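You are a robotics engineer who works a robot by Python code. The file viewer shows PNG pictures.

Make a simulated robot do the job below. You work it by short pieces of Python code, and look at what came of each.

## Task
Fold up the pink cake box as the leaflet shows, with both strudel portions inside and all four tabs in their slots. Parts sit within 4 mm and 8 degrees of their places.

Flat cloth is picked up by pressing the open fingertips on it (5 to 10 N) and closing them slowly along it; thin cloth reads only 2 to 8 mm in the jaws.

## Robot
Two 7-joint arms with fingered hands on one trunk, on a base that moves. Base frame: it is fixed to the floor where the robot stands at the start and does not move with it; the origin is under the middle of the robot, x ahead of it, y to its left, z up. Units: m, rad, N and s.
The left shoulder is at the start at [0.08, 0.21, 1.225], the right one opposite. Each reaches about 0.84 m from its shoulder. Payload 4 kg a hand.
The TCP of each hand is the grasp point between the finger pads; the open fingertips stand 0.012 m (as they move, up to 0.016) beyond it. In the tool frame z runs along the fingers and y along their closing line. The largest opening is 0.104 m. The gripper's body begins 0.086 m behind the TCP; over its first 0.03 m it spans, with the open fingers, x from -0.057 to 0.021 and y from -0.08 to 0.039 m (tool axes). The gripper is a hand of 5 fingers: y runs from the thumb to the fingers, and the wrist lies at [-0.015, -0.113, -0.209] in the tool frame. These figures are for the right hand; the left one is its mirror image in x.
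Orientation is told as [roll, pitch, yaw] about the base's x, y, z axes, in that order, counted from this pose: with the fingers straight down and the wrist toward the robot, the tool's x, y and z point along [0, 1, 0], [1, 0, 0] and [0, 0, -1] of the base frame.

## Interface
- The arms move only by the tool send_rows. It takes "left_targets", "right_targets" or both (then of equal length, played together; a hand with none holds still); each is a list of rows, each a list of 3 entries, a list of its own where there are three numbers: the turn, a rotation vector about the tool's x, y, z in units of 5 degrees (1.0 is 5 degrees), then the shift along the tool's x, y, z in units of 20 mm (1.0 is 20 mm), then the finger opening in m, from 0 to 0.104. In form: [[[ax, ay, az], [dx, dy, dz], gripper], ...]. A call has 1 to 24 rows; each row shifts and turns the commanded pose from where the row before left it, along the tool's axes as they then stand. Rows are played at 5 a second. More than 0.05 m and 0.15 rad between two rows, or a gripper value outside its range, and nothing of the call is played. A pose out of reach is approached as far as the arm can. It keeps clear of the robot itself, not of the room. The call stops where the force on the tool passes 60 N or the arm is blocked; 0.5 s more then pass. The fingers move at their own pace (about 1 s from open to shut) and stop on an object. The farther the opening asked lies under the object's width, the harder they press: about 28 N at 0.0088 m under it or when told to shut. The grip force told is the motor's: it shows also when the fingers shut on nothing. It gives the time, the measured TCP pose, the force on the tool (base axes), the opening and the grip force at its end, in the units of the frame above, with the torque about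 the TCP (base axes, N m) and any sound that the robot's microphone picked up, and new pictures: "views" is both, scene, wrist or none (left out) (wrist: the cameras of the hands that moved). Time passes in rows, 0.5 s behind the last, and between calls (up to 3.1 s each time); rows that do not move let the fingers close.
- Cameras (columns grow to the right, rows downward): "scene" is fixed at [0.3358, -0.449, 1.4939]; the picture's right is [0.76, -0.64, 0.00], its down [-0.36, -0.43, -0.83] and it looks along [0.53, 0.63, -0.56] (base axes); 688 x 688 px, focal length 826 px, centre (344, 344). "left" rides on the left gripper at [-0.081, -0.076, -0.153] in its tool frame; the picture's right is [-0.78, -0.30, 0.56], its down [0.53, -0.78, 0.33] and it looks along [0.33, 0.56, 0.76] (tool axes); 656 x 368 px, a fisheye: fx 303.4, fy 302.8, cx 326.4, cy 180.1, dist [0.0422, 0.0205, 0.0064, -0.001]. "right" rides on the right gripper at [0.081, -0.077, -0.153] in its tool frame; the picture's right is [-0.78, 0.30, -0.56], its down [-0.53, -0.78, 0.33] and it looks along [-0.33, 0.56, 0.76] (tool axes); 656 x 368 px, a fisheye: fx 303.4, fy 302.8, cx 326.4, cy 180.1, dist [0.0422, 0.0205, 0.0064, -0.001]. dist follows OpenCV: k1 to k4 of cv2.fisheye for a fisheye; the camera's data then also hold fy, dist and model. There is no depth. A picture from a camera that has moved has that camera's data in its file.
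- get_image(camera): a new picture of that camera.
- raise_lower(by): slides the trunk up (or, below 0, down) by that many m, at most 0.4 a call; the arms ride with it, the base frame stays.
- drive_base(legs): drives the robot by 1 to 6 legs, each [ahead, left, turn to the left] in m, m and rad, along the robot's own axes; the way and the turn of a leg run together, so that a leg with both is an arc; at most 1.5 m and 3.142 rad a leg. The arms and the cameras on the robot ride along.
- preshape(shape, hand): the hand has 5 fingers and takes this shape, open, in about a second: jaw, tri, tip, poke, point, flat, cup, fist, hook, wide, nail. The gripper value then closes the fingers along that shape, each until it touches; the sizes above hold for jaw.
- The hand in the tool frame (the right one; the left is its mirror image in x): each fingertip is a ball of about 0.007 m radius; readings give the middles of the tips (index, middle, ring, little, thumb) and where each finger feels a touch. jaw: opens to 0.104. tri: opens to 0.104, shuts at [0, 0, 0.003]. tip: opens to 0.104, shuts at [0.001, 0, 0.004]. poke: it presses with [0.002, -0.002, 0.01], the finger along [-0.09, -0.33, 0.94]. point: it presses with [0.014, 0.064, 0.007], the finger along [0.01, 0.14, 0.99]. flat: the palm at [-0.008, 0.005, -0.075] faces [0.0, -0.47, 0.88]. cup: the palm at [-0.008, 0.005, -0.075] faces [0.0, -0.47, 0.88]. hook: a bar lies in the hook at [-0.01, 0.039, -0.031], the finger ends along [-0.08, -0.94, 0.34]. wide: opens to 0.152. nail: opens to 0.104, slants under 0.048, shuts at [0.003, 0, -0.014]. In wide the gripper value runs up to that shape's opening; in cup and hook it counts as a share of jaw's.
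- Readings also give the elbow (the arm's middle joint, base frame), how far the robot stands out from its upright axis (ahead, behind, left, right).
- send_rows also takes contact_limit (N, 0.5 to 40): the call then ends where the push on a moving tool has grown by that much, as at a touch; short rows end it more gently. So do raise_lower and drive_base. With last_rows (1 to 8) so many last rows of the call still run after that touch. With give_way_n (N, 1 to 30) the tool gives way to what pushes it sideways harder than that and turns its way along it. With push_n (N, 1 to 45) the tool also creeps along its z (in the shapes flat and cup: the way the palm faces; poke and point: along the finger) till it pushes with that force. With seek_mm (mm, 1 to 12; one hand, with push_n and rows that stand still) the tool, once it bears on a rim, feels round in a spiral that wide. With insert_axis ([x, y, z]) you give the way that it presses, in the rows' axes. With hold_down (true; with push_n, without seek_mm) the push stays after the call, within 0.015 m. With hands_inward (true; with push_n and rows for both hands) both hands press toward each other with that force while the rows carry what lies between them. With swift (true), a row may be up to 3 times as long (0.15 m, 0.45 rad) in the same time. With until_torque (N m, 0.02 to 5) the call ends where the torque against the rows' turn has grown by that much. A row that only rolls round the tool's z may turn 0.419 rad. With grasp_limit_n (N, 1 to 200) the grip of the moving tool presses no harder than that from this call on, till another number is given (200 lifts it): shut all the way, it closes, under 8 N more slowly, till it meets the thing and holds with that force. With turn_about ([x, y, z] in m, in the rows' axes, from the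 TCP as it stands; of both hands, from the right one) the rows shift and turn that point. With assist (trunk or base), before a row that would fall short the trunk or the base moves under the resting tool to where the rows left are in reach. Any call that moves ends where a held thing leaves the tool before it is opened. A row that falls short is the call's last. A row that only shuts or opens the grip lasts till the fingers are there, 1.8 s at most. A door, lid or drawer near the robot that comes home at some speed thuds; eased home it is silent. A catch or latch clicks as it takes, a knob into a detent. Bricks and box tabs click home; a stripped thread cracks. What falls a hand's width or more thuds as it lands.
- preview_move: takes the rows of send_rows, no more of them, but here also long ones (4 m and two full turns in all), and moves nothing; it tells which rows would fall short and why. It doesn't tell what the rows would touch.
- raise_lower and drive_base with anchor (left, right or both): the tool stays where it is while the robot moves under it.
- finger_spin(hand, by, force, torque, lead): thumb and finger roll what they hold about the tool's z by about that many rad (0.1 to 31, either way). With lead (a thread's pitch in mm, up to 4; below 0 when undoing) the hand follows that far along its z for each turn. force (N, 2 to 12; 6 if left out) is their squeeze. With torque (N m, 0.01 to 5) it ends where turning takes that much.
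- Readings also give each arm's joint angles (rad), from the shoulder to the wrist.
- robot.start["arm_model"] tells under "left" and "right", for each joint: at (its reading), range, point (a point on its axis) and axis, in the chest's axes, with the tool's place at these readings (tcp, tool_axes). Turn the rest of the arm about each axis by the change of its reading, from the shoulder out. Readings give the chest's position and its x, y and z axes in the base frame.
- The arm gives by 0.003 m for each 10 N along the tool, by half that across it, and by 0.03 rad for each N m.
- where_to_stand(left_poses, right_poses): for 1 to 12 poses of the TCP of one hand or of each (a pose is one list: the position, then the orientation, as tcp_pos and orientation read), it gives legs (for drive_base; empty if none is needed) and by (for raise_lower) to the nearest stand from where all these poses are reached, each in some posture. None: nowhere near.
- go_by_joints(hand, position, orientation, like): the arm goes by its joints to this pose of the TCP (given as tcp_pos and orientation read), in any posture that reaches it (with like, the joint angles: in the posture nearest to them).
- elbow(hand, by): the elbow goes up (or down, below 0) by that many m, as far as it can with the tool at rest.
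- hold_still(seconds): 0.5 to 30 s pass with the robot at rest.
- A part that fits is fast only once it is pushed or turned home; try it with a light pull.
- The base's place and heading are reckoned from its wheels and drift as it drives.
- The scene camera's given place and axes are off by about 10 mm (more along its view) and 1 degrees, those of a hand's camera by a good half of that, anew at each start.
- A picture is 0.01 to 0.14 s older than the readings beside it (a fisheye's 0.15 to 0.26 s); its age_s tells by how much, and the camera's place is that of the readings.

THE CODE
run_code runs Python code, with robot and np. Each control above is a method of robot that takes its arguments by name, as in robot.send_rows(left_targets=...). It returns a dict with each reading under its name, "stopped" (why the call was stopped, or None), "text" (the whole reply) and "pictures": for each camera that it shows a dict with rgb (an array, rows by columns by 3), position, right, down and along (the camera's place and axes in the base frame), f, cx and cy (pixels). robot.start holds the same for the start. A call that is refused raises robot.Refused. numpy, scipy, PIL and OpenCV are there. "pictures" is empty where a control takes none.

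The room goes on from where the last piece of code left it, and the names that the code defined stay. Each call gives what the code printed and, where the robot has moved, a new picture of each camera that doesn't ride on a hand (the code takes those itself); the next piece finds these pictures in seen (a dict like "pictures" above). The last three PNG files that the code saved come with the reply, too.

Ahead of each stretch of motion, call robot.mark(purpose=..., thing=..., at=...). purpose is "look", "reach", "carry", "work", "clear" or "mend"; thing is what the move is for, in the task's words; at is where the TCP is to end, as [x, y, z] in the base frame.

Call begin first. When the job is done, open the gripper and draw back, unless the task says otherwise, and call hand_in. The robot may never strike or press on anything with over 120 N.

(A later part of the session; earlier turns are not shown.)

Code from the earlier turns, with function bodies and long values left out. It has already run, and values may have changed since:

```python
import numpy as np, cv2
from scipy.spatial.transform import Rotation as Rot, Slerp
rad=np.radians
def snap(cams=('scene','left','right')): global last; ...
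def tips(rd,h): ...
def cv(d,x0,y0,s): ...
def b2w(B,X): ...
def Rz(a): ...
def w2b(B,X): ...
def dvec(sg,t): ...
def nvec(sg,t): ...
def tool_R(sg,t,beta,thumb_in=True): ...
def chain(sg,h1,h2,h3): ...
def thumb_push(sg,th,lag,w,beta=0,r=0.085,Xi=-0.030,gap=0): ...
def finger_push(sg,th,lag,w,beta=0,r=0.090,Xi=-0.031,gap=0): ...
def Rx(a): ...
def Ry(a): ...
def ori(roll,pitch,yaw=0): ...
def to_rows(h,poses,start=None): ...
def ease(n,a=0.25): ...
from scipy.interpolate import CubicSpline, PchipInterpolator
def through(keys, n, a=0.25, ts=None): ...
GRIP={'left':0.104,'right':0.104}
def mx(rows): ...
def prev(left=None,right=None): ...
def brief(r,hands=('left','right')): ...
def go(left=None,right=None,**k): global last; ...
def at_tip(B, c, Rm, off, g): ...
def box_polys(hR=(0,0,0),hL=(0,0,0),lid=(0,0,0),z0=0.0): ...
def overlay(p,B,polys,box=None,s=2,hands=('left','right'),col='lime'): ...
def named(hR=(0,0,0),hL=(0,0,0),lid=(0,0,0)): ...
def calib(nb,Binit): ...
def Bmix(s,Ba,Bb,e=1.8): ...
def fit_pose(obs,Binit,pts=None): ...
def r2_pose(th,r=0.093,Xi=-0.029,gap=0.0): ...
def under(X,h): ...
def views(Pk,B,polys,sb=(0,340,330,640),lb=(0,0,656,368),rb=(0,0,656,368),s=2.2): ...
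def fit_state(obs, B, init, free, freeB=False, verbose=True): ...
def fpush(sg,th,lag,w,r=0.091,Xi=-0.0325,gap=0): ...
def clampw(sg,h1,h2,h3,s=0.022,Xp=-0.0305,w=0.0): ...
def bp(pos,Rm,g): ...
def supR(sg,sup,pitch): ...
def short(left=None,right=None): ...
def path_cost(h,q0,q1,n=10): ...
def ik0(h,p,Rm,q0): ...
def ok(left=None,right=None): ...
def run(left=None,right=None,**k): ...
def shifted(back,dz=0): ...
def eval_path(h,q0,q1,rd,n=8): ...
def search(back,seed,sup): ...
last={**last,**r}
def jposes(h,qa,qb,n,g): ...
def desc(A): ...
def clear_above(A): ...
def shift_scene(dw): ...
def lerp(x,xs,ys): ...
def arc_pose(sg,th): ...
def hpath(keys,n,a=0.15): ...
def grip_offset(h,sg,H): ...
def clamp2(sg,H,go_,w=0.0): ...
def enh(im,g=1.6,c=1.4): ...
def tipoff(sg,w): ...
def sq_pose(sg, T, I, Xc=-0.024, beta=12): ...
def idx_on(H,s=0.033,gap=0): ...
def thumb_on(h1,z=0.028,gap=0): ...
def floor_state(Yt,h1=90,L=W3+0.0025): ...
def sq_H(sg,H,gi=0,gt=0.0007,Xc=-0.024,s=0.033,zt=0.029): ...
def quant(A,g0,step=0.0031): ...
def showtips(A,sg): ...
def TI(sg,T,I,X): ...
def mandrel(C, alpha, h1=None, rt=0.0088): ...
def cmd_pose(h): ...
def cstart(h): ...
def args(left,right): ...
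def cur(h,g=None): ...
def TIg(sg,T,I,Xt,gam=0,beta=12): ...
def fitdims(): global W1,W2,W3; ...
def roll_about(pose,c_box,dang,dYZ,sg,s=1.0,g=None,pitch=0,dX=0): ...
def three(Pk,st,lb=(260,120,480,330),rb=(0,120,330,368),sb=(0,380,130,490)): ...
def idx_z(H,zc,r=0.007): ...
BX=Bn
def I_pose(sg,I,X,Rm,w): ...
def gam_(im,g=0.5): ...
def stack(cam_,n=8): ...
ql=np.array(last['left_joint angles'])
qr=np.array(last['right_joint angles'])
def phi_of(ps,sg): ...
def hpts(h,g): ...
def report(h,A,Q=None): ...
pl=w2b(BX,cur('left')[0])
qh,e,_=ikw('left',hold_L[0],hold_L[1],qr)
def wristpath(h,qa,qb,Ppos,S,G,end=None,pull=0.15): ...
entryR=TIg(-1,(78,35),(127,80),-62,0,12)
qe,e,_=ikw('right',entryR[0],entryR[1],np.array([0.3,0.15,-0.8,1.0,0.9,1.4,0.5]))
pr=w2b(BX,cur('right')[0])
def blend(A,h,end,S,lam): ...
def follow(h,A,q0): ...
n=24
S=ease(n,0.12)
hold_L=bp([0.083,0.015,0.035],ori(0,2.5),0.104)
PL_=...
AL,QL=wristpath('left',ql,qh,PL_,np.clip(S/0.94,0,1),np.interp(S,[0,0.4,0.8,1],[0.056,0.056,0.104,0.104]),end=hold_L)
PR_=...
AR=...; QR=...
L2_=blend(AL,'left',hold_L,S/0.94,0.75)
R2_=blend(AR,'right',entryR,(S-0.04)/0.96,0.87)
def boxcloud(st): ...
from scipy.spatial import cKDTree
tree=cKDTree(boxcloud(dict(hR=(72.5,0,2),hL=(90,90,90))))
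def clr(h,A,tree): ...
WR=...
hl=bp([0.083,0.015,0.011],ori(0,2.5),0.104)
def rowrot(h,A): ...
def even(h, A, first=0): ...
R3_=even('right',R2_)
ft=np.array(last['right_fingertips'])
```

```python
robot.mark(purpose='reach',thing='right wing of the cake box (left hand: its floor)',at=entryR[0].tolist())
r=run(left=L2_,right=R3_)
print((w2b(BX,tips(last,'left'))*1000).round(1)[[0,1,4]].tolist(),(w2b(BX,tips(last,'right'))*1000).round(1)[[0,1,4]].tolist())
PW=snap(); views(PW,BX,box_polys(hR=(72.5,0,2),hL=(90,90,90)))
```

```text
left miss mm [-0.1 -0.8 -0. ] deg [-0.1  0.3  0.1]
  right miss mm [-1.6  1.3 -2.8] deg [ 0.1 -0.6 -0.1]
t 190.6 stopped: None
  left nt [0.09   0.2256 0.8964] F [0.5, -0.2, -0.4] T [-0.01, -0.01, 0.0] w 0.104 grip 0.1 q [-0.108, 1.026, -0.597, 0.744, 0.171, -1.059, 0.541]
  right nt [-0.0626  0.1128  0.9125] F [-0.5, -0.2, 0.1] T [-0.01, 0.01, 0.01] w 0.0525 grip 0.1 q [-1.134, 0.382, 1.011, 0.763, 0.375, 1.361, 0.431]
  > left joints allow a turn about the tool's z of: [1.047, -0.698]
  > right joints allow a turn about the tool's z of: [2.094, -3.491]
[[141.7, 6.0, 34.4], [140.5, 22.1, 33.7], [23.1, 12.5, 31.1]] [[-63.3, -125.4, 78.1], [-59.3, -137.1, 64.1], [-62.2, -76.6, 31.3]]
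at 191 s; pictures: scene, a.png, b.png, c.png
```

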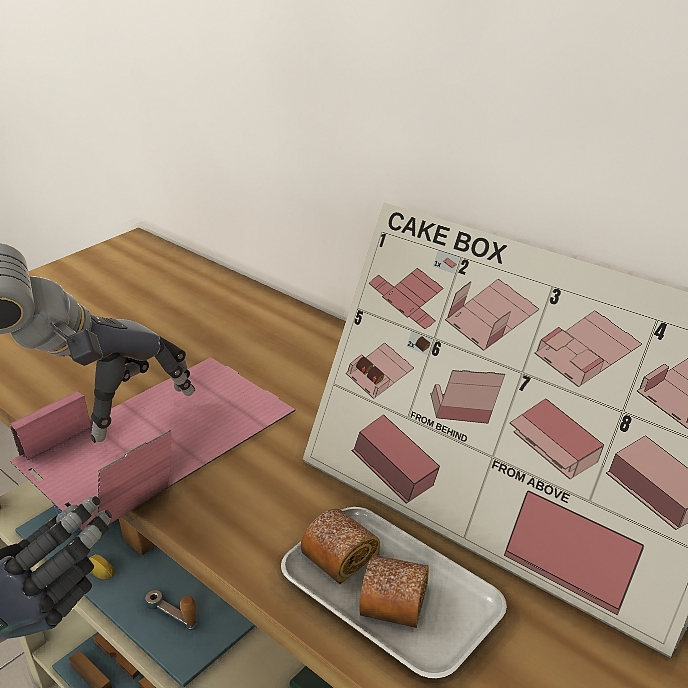

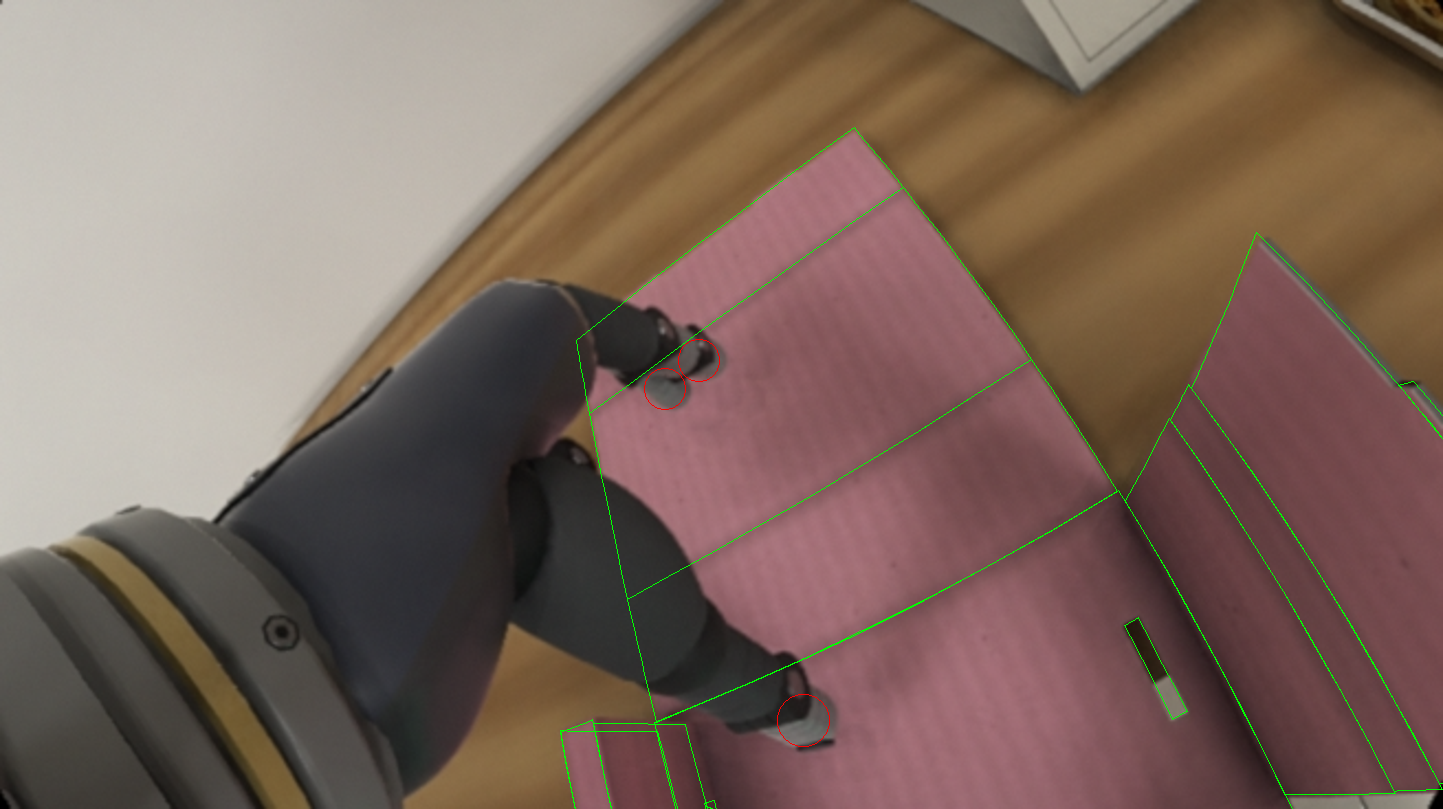

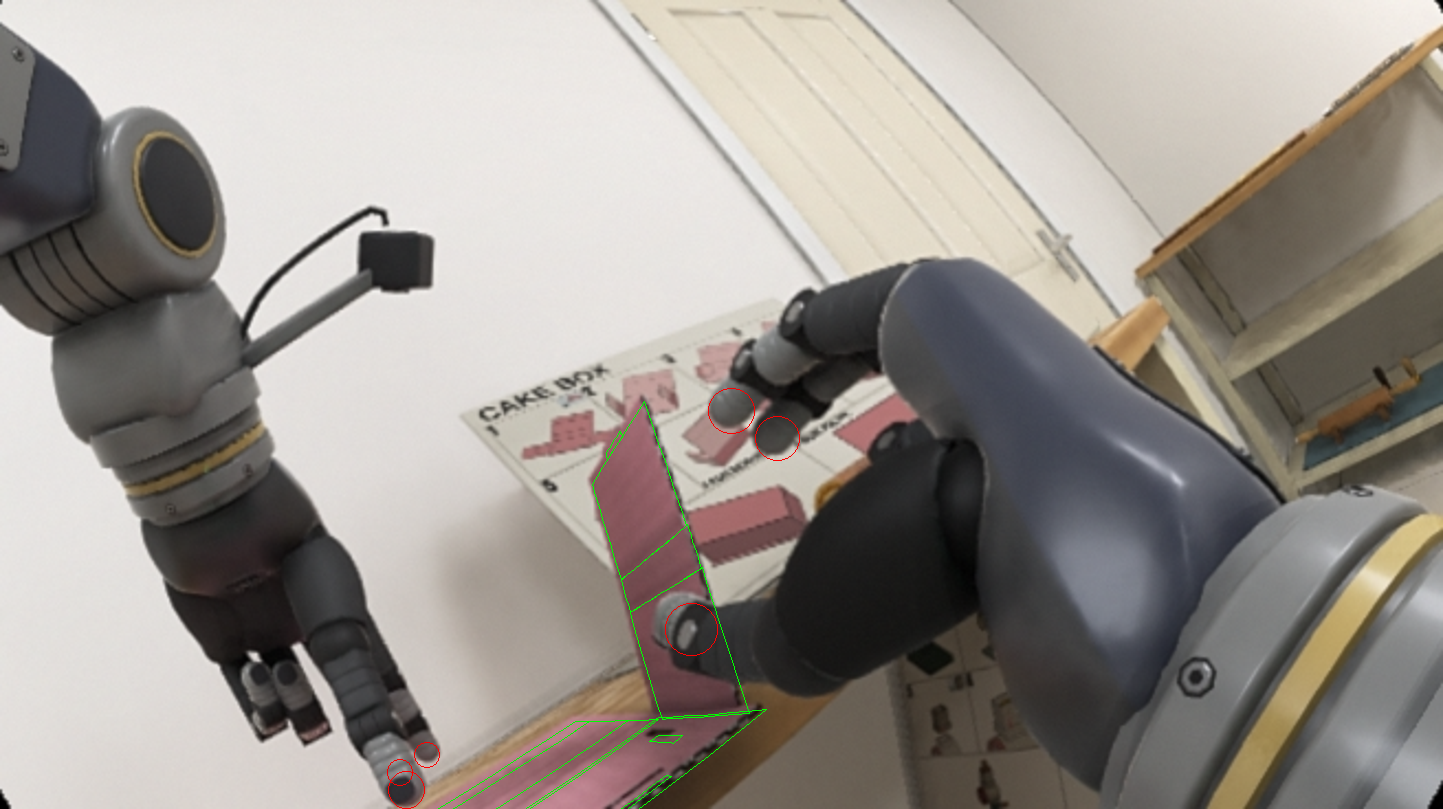

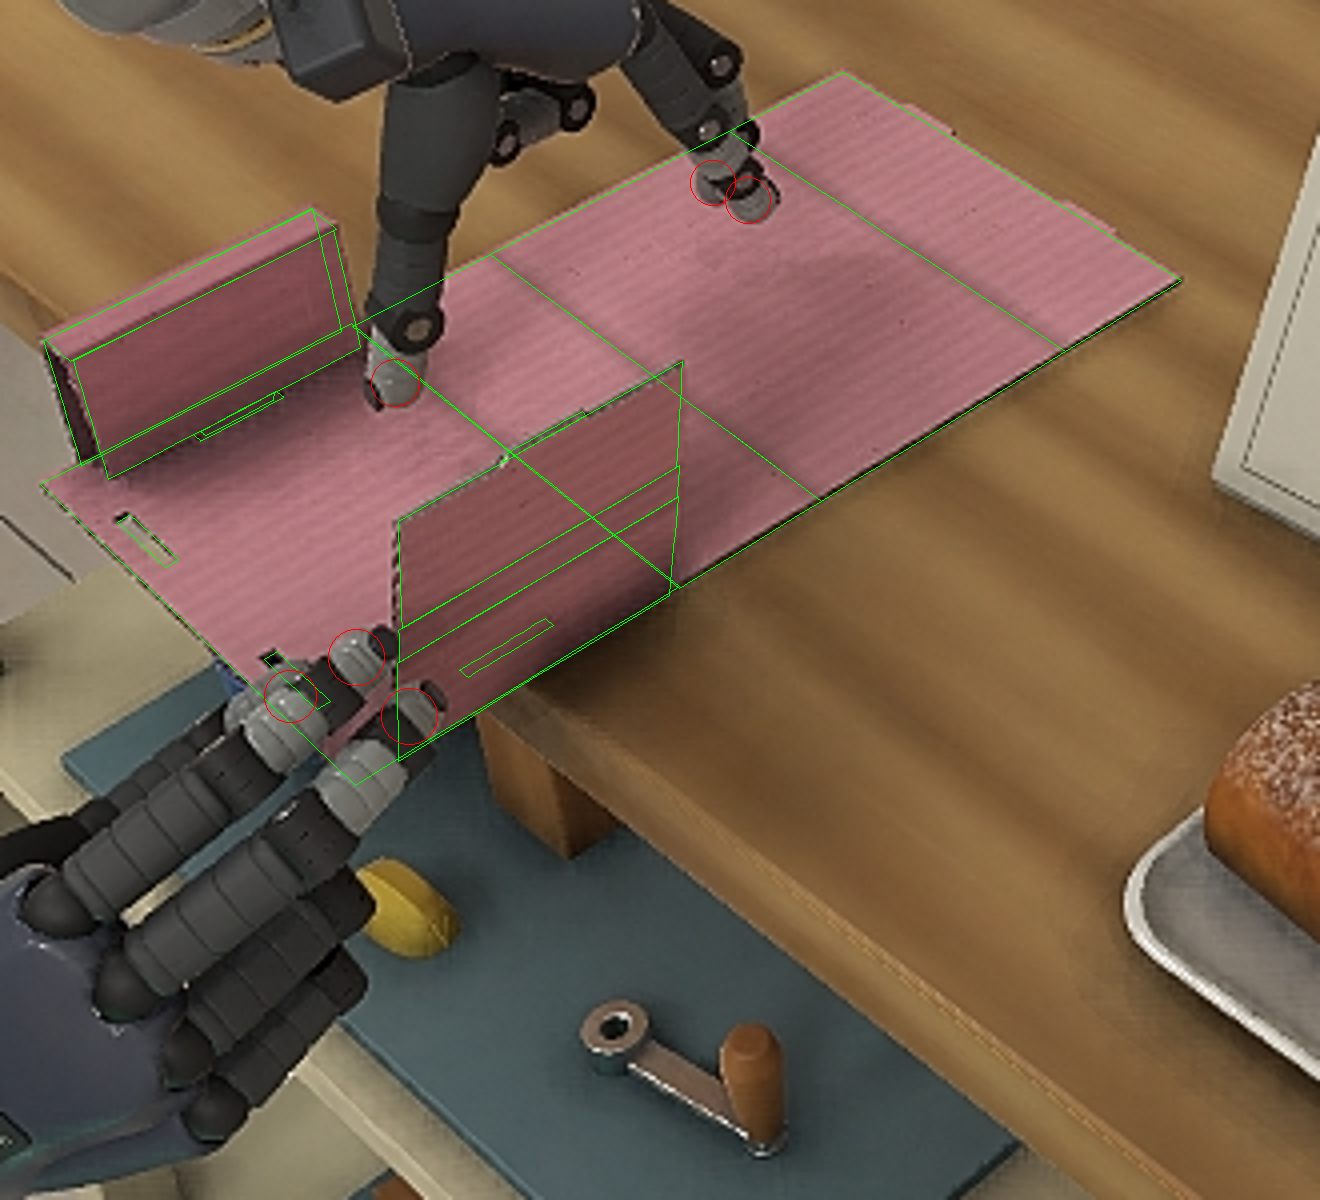

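```python
h1_=bp([0.083,0.015,0.016],ori(0,2.5),0.104)
robot.mark(purpose='work',thing='floor of the cake box (hold it down)',at=h1_[0].tolist())
r=run(left=through([cur('left'),h1_],3,a=0.3))
r=robot.send_rows(left_targets=[[[0,0,0],[0,0,0],0.104]]*4,push_n=10,hold_down=True); last={**last,**r}; brief(r)
print((w2b(BX,tips(last,'left'))*1000).round(1)[[0,1,4]].tolist())
def idx_mm(H,s=0.033,gap=0):
    p1,p2,p3,p4,a3=chain(1,*H); return ((p3+s*dvec(1,a3)-(0.0070+gap)*nvec(1,a3))[1:]*1000)
for H in [(72.5,0,2),(88,0,2),(91,20,2),(92,45,2),(92,70,2),(92,92,4),(92,100,20)]: print(H,idx_mm(H).round(1))
keys=[cur('right'),TIg(-1,(78,35),idx_mm((72.5,0,2),gap=0.004),-40,0,12),TIg(-1,(78,35),idx_mm((88,0,2)),-37,2,12),TIg(-1,(78.5,35),idx_mm((91,20,2)),-37,5,12),TIg(-1,(78.5,35),idx_mm((92,45,2)),-37,8,12),TIg(-1,(78,35),idx_mm((92,70,2)),-37,11,12),TIg(-1,(77,35.5),idx_mm((92,92,4)),-37,13,12)]
A=quant(through(keys,24,a=0.12),GRIP['right'])
showtips(A,-1); print(short(right=A))
```

```text
left miss mm [-0.5 -1.  -0.5] deg [-0.5  0.1 -0.4]
t 191.4 stopped: None
  left nt [0.0896 0.2255 0.8769] F [0.3, -0.6, 0.1] T [-0.04, -0.03, 0.04] w 0.104 grip 0.1 q [-0.108, 1.002, -0.597, 0.714, 0.169, -1.002, 0.536]
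  right nt [-0.0626  0.1128  0.9125] F [0.1, 0.2, 0.3] T [-0.02, -0.01, -0.01] w 0.0525 grip 0.1 q [-1.134, 0.38, 1.011, 0.763, 0.375, 1.361, 0.431]
  > left joints allow a turn about the tool's z of: [1.047, -0.698]
t 192.8 stopped: None
  left nt [0.0925 0.2243 0.8709] F [0.6, -0.9, 9.1] T [-0.06, 0.52, 0.03] w 0.1032 grip 0.1 q [-0.12, 1.009, -0.593, 0.675, 0.169, -0.976, 0.536]
  right nt [-0.063   0.1127  0.9126] F [0.1, 0.4, -0.3] T [0.02, -0.01, 0.02] w 0.0525 grip 0.1 q [-1.131, 0.382, 1.009, 0.759, 0.374, 1.361, 0.433]
  > left_mean force: [0.42, -0.03, 5.31]
  > left_still pressing with: 10
  > left_touch: [-, -, -, -, [0.0, -0.0615, 0.0055]]
  > right_mean force: [0.0, -0.18, 0.07]
  > left joints allow a turn about the tool's z of: [0.873, -0.698]
[[144.1, 4.3, 9.1], [144.3, 22.2, 9.4], [24.9, 13.8, 5.7]]
(72.5, 0, 2) [118.   86.7]
(88, 0, 2) [93.4 92.6]
(91, 20, 2) [72.  91.8]
(92, 45, 2) [52. 82.]
(92, 70, 2) [39.4 65.6]
(92, 92, 4) [34.9 46.7]
(92, 100, 20) [37.1 30.9]
[[-56.0, -126.0, 80.0], [-52.0, -137.0, 67.0], [-55.0, -78.0, 34.0]] 0.0526
[[-42.0, -123.0, 84.0], [-38.0, -135.0, 72.0], [-42.0, -78.0, 35.0]] 0.0526
[[-38.0, -117.0, 88.0], [-35.0, -130.0, 77.0], [-39.0, -78.0, 35.0]] 0.0526
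[[-37.0, -112.0, 91.0], [-33.0, -126.0, 81.0], [-38.0, -77.0, 34.0]] 0.0526
[[-36.0, -105.0, 91.0], [-32.0, -120.0, 82.0], [-38.0, -78.0, 35.0]] 0.0486
[[-35.0, -99.0, 93.0], [-32.0, -115.0, 85.0], [-37.0, -77.0, 34.0]] 0.0486
[[-35.0, -93.0, 93.0], [-31.0, -109.0, 86.0], [-37.0, -78.0, 35.0]] 0.0454
[[-34.0, -87.0, 93.0], [-30.0, -104.0, 89.0], [-37.0, -78.0, 34.0]] 0.0454
[[-33.0, -82.0, 94.0], [-29.0, -99.0, 90.0], [-37.0, -78.0, 34.0]] 0.0454
[[-32.0, -76.0, 93.0], [-29.0, -94.0, 92.0], [-37.0, -78.0, 34.0]] 0.0454
[[-32.0, -71.0, 93.0], [-28.0, -88.0, 93.0], [-37.0, -79.0, 34.0]] 0.0454
[[-31.0, -66.0, 90.0], [-28.0, -83.0, 91.0], [-37.0, -79.0, 35.0]] 0.0422
[[-31.0, -61.0, 88.0], [-27.0, -78.0, 91.0], [-37.0, -79.0, 35.0]] 0.0422
[[-30.0, -56.0, 86.0], [-26.0, -73.0, 90.0], [-37.0, -79.0, 34.0]] 0.0422
[[-29.0, -51.0, 83.0], [-26.0, -68.0, 89.0], [-37.0, -79.0, 34.0]] 0.0422
[[-29.0, -48.0, 78.0], [-25.0, -64.0, 86.0], [-37.0, -78.0, 35.0]] 0.0388
[[-28.0, -44.0, 75.0], [-25.0, -59.0, 83.0], [-37.0, -79.0, 35.0]] 0.0388
[[-28.0, -41.0, 71.0], [-24.0, -55.0, 81.0], [-37.0, -79.0, 34.0]] 0.0388
[[-28.0, -39.0, 65.0], [-24.0, -52.0, 77.0], [-37.0, -78.0, 35.0]] 0.0354
[[-27.0, -37.0, 61.0], [-24.0, -49.0, 74.0], [-37.0, -78.0, 35.0]] 0.0354
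[[-27.0, -35.0, 57.0], [-23.0, -46.0, 70.0], [-37.0, -79.0, 35.0]] 0.0354
[[-27.0, -35.0, 51.0], [-23.0, -45.0, 66.0], [-37.0, -77.0, 35.0]] 0.0312
[[-27.0, -35.0, 48.0], [-23.0, -43.0, 63.0], [-37.0, -77.0, 35.0]] 0.0312
[[-27.0, -34.0, 47.0], [-23.0, -42.0, 62.0], [-37.0, -78.0, 35.0]] 0.0312
(['every row is in reach'], {'right_targets': (np.float64(0.014), np.float64(0.095))})
at 193 s; pictures: scene
```

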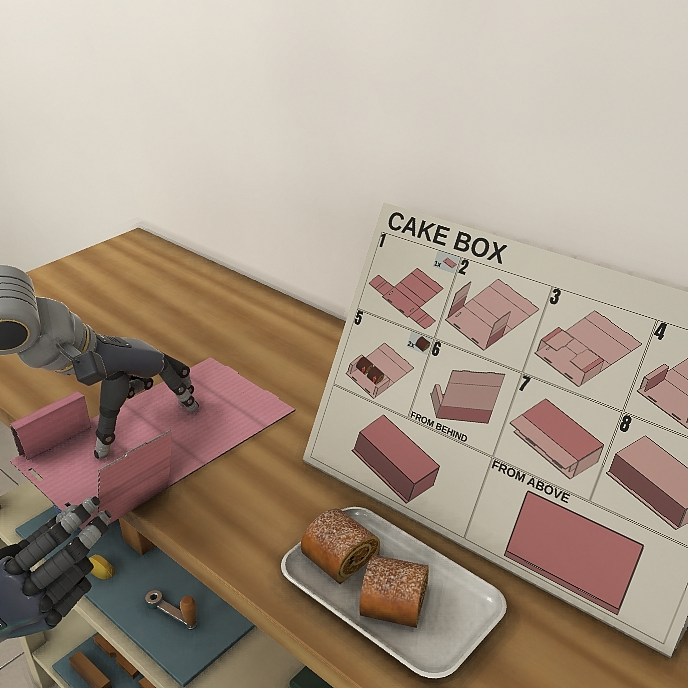

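```python
keys=[cur('right'),TIg(-1,(78,35),idx_mm((72.5,0,2),gap=0.004),-38,0,12),TIg(-1,(78,35),idx_mm((88,0,2)),-34,2,12),TIg(-1,(78.5,35),idx_mm((91,20,2)),-34,5,12),TIg(-1,(78.5,35),idx_mm((92,45,2)),-34.5,8,12),TIg(-1,(78,35),idx_mm((92,70,2)),-35,11,12),TIg(-1,(77,35.5),idx_mm((92,92,4)),-36,13,12)]
A=quant(through(keys,24,a=0.12,ts=[0,0.13,0.3,0.45,0.63,0.82,1]),GRIP['right'])
robot.mark(purpose='work',thing='right top strip of the cake box',at=A[-1][0].tolist())
r=run(right=A,grasp_limit_n=12)
print((w2b(BX,tips(last,'right'))*1000).round(1)[[0,1,4]].tolist(),last['right_fingertips'])
PX=snap(); three(PX,dict(hR=(92,92,4),hL=(90,90,90)),lb=(330,100,656,368),rb=(170,110,400,330),sb=(50,420,200,550))
```

```text
right miss mm [ 0.5 -1.1  1.5] deg [ 1.2 -0.3  0.3]
t 198.2 stopped: stopped in row 24 (right hand): the held thing left the tool; the commanded pose is now the measured one
  left nt [0.0903 0.2251 0.8723] F [-0.7, 0.0, 10.2] T [-0.03, 0.5, 0.03] w 0.1022 grip 0.2 q [-0.122, 1.011, -0.593, 0.674, 0.169, -0.979, 0.536]
  right nt [-0.028   0.1574  0.9087] F [-0.2, 1.2, 1.1] T [0.04, 0.03, -0.01] w 0.0292 grip 0.1 q [-0.831, 0.068, 0.574, 1.461, -1.075, 0.202, 0.026]
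  > left_still pressing with: 10
  > left_touch: [-, [0.0128, 0.0613, 0.0126], -, -, [0.0001, -0.0599, 0.0068]]
  > right_touch: [[0.0135, 0.0209, 0.0061], -, -, -, [-0.0033, -0.0328, -0.0041]]
  > right joints allow a turn about the tool's z of: [0.0, 0.0]
  > stopped in row 24 (right hand): the held thing left the tool; the commanded pose is now the measured one
[[-25.3, -32.4, 49.6], [-22.9, -43.9, 63.6], [-34.9, -77.9, 34.8]] [[0.0094, 0.0251, 0.0041], [-0.0086, 0.022, 0.0034], [-0.0236, -0.0066, -0.0561], [-0.0369, -0.0076, -0.0616], [0.0014, -0.023, 0.003]]
at 198 s; pictures: scene, a.png, b.png, c.png
```

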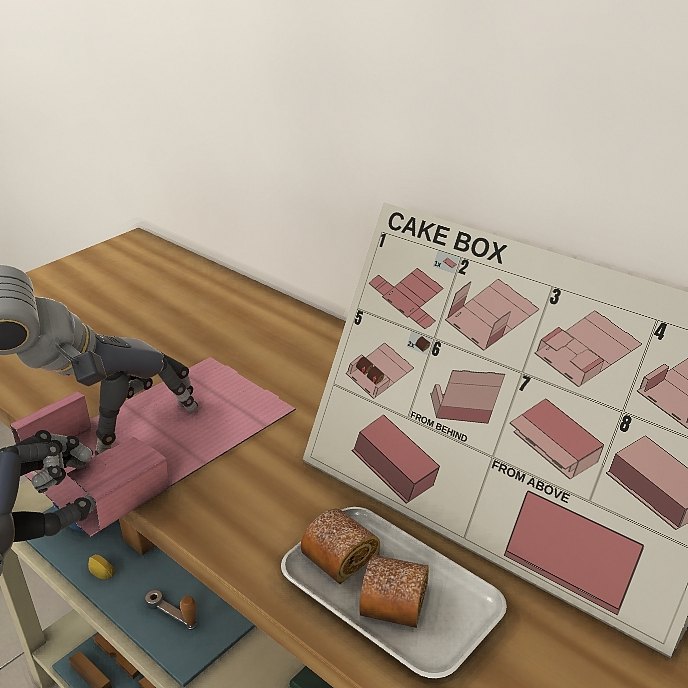

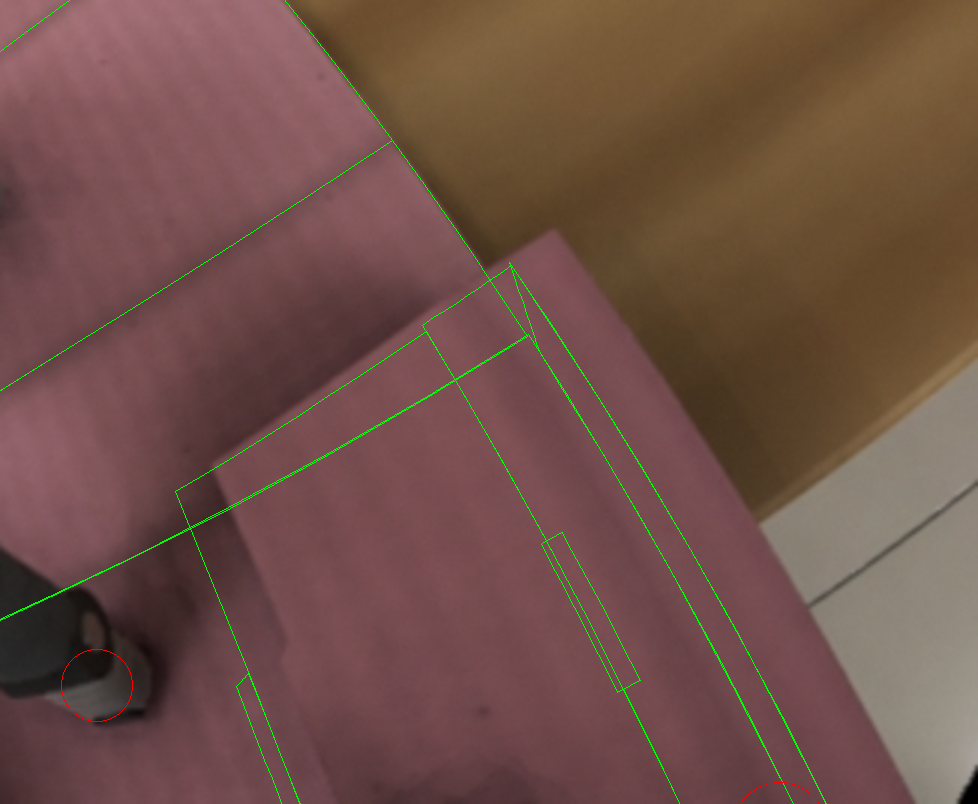

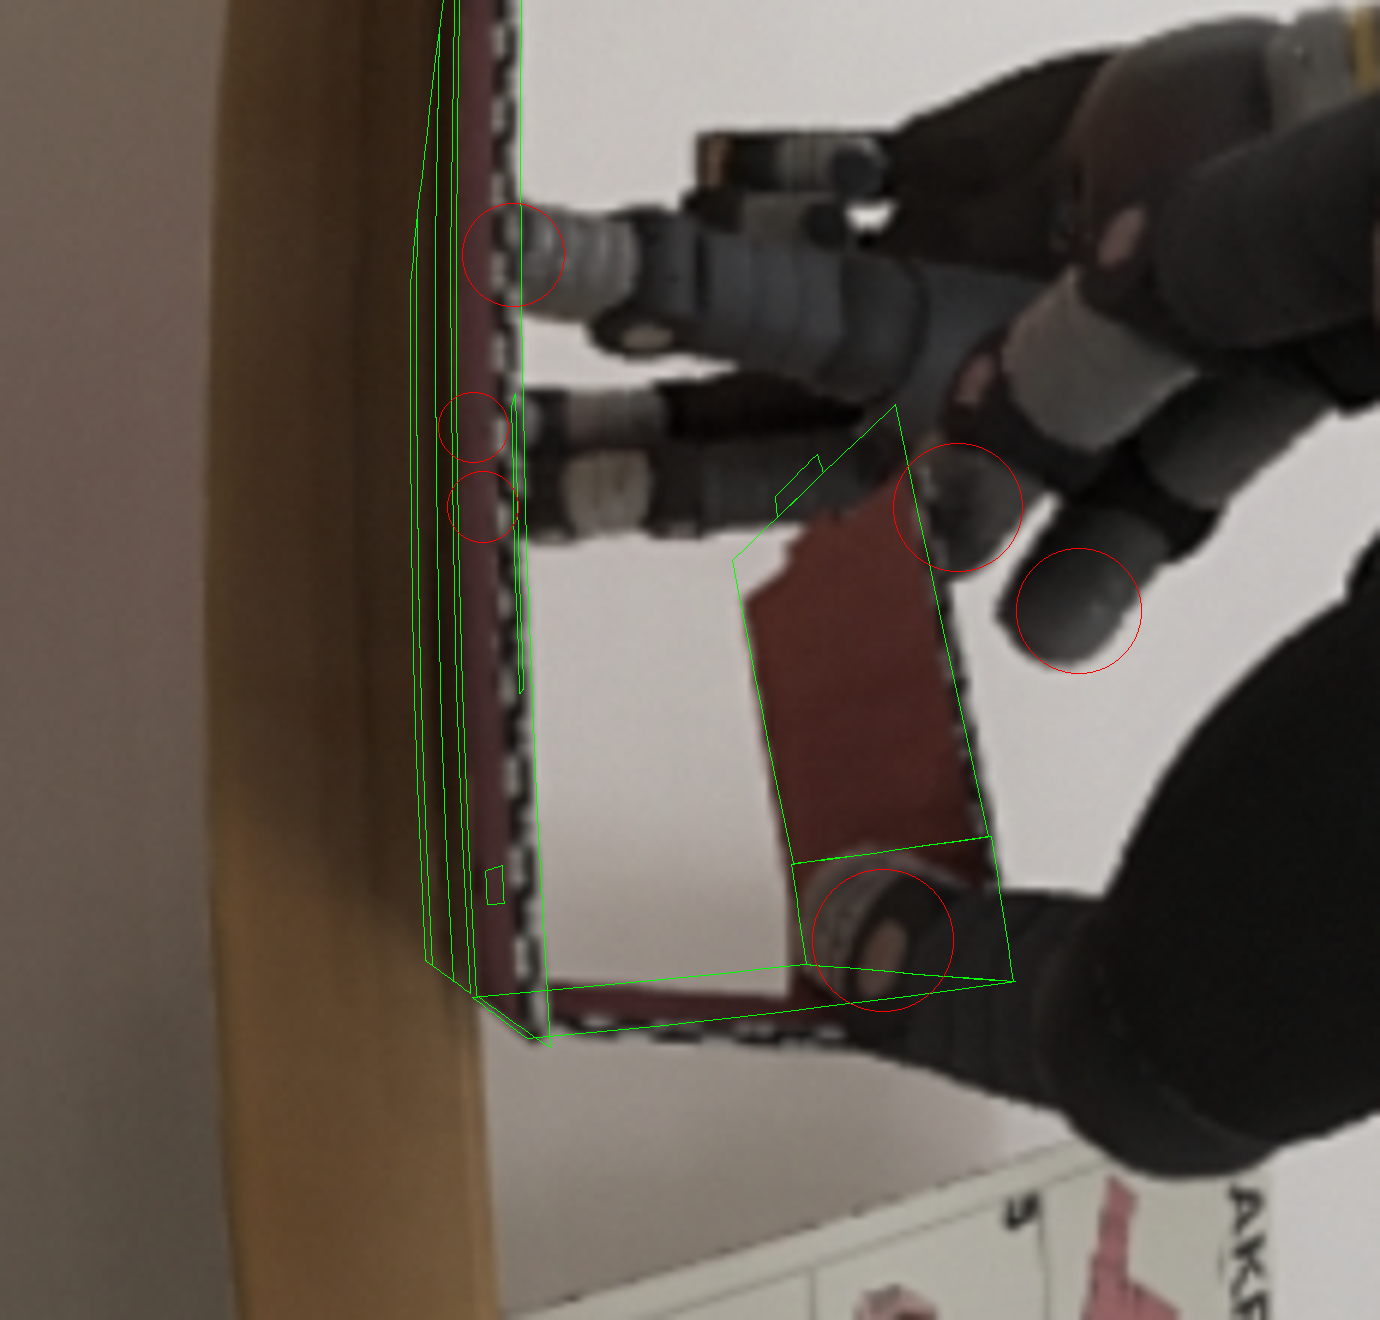

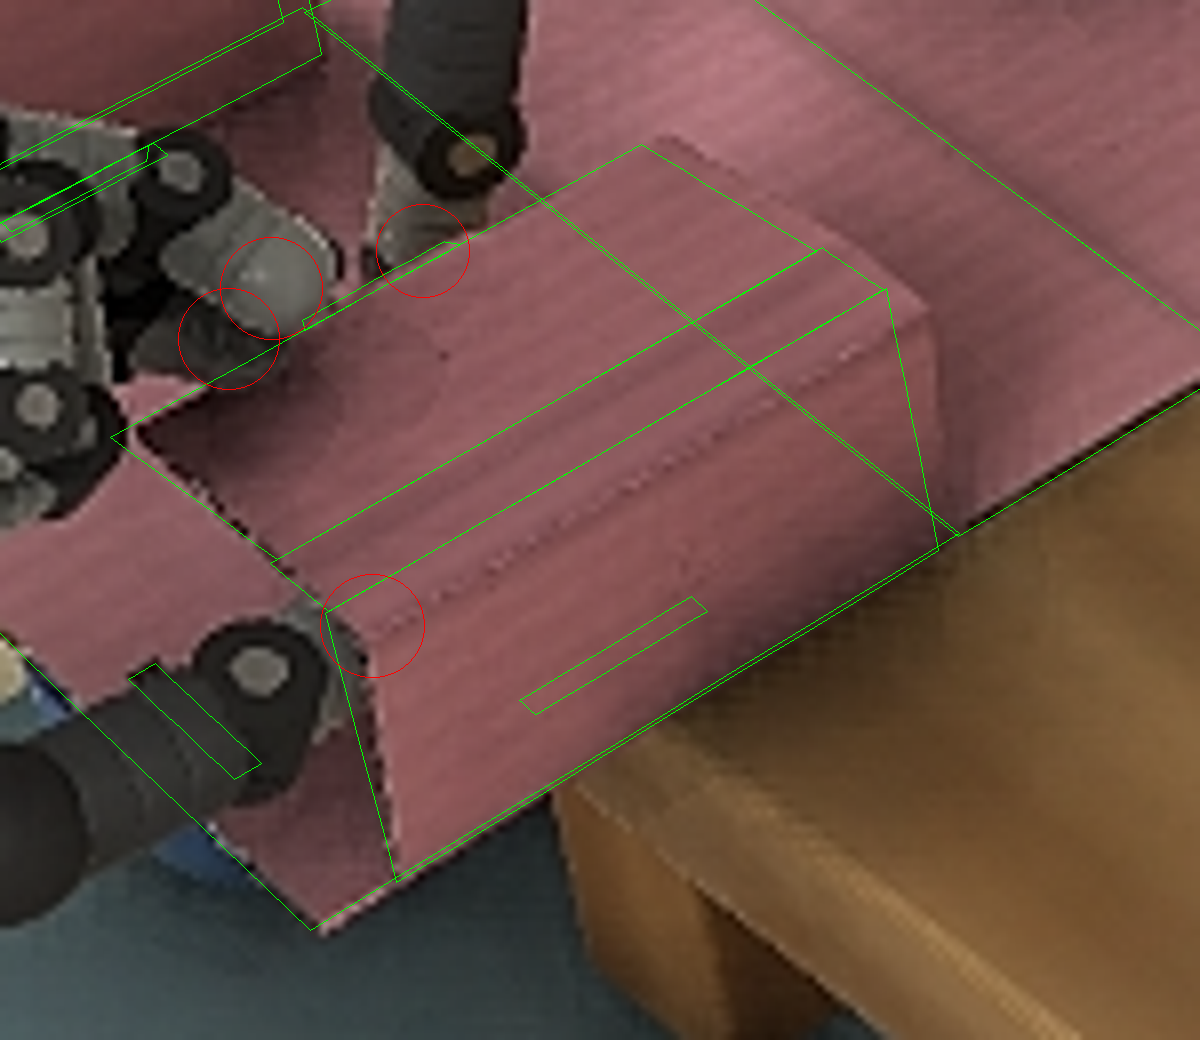

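```python
obsX=[(PX['scene'],cv(dict(lipR=(322,935),w1bR=(932,318),w1fR=(368,640),w3fR=(136,432),w3bR=(672,134),w0fR=(400,882)),50,420,8)),
      (PX['left'],cv(dict(w1bR=(556,229),w3bR=(213,468)),330,100,3)),
      (PX['right'],cv(dict(w3bR=(744,602),w1bR=(790,998),lipR=(533,1040)),170,110,6)),
      (PX['scene'],cv(dict(l3R=(296,409),l3L=(211,357.5)),0,0,1))]
stX,Bn=fit_state(obsX[:3],BX,dict(hR=(86,95,8),hL=(90,90,90)),['hR'],freeB=True); print(((Bn-BX)*1000).round(1))
keys=[cur('right'),TIg(-1,(77,36),(39,35),-36,14,13),TIg(-1,(76.5,37),(43.5,25),-36,15,15),TIg(-1,(72.5,39.5),(47,17.5),-36,14,20)]
A=quant(through(keys,15,a=0.15),GRIP['right'])
showtips(A,-1); print(short(right=A))
```

```text
{'hR': [83.0, 89.9, 13.2]} sd [ 0.9  8.5 10.8] rms 0.81 B [0.0069 0.2143 0.8614] -1.49
[ 0.1 -0.2  0.  11.7]
[[-25.0, -37.0, 46.0], [-21.0, -44.0, 62.0], [-35.0, -79.0, 35.0]] 0.0302
[[-26.0, -36.0, 44.0], [-22.0, -43.0, 60.0], [-35.0, -79.0, 35.0]] 0.0302
[[-26.0, -37.0, 40.0], [-22.0, -44.0, 56.0], [-36.0, -78.0, 36.0]] 0.0267
[[-27.0, -37.0, 37.0], [-23.0, -42.0, 54.0], [-36.0, -78.0, 36.0]] 0.0267
[[-27.0, -38.0, 35.0], [-23.0, -42.0, 52.0], [-36.0, -78.0, 36.0]] 0.0267
[[-27.0, -40.0, 32.0], [-23.0, -43.0, 49.0], [-36.0, -77.0, 36.0]] 0.023
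[[-27.0, -41.0, 30.0], [-23.0, -42.0, 47.0], [-36.0, -77.0, 36.0]] 0.023
[[-27.0, -42.0, 27.0], [-23.0, -42.0, 44.0], [-36.0, -78.0, 37.0]] 0.023
[[-27.0, -42.0, 25.0], [-23.0, -42.0, 42.0], [-36.0, -78.0, 37.0]] 0.023
[[-27.0, -43.0, 23.0], [-23.0, -41.0, 40.0], [-36.0, -77.0, 38.0]] 0.023
[[-28.0, -44.0, 21.0], [-23.0, -41.0, 38.0], [-36.0, -77.0, 38.0]] 0.023
[[-29.0, -46.0, 20.0], [-23.0, -42.0, 37.0], [-36.0, -75.0, 38.0]] 0.0196
[[-29.0, -46.0, 19.0], [-23.0, -41.0, 35.0], [-36.0, -74.0, 39.0]] 0.0196
[[-29.0, -46.0, 18.0], [-23.0, -41.0, 33.0], [-36.0, -73.0, 39.0]] 0.0196
[[-29.0, -47.0, 17.0], [-23.0, -40.0, 33.0], [-36.0, -73.0, 40.0]] 0.0196
(['every row is in reach'], {'right_targets': (np.float64(0.0015), np.float64(0.068))})
at 198 s; pictures: scene
```

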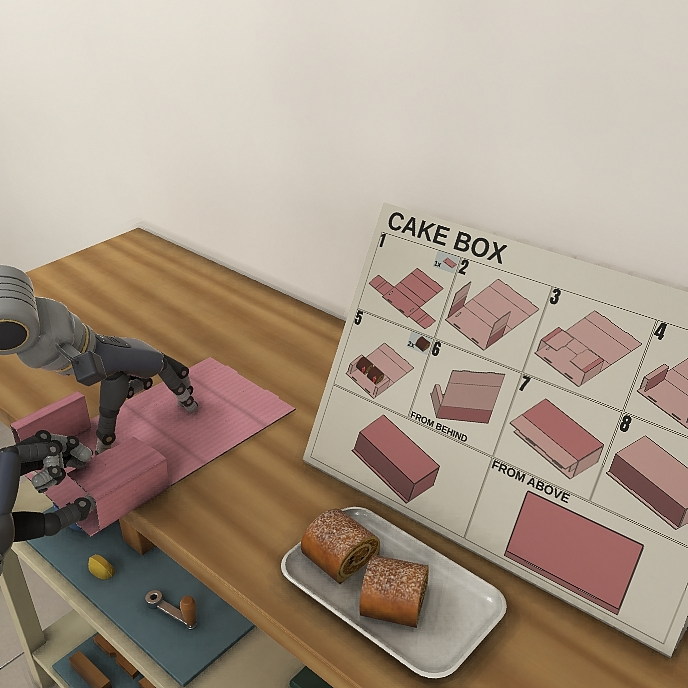

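```python
robot.mark(purpose='work',thing='right inner wall of the cake box',at=A[-1][0].tolist())
r=run(right=A)
print((w2b(BX,tips(last,'right'))*1000).round(1)[[0,1,4]].tolist(),last['right_fingertips'])
PY=snap(); three(PY,dict(hR=(93,90,60),hL=(90,90,90)),lb=(330,100,656,368),rb=(170,110,400,330),sb=(50,420,200,550))
```

```text
right miss mm [-0.6  0.7  1. ] deg [-0.   0.2 -0.4]
t 202.6 stopped: None
  left nt [0.0923 0.2252 0.8715] F [-1.1, -0.5, 9.4] T [0.05, 0.1, 0.05] w 0.0999 grip 0.0 q [-0.12, 1.009, -0.593, 0.679, 0.166, -0.979, 0.538]
  right nt [-0.0298  0.1598  0.8951] F [-1.3, 0.8, -0.7] T [0.07, 0.04, -0.02] w 0.0168 grip 0.7 q [-1.293, 1.271, 2.11, 1.557, -2.859, 0.6, -0.499]
  > left_still pressing with: 10
  > left_touch: [-, [0.0121, 0.0612, 0.0119], -, -, [0.0005, -0.0591, 0.0059]]
  > right_touch: [[0.0129, 0.0128, 0.0081], -, -, -, [-0.0033, -0.017, -0.0015]]
  > right joints allow a turn about the tool's z of: [3.665, 0.0]
[[-30.2, -46.4, 20.0], [-24.2, -40.1, 33.9], [-36.9, -70.9, 37.4]] [[0.0072, 0.0153, 0.0036], [-0.0091, 0.0163, 0.0037], [-0.0249, -0.0071, -0.0572], [-0.0362, -0.0067, -0.0645], [0.0025, -0.0151, 0.0022]]
at 203 s; pictures: scene, a.png, b.png, c.png
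```

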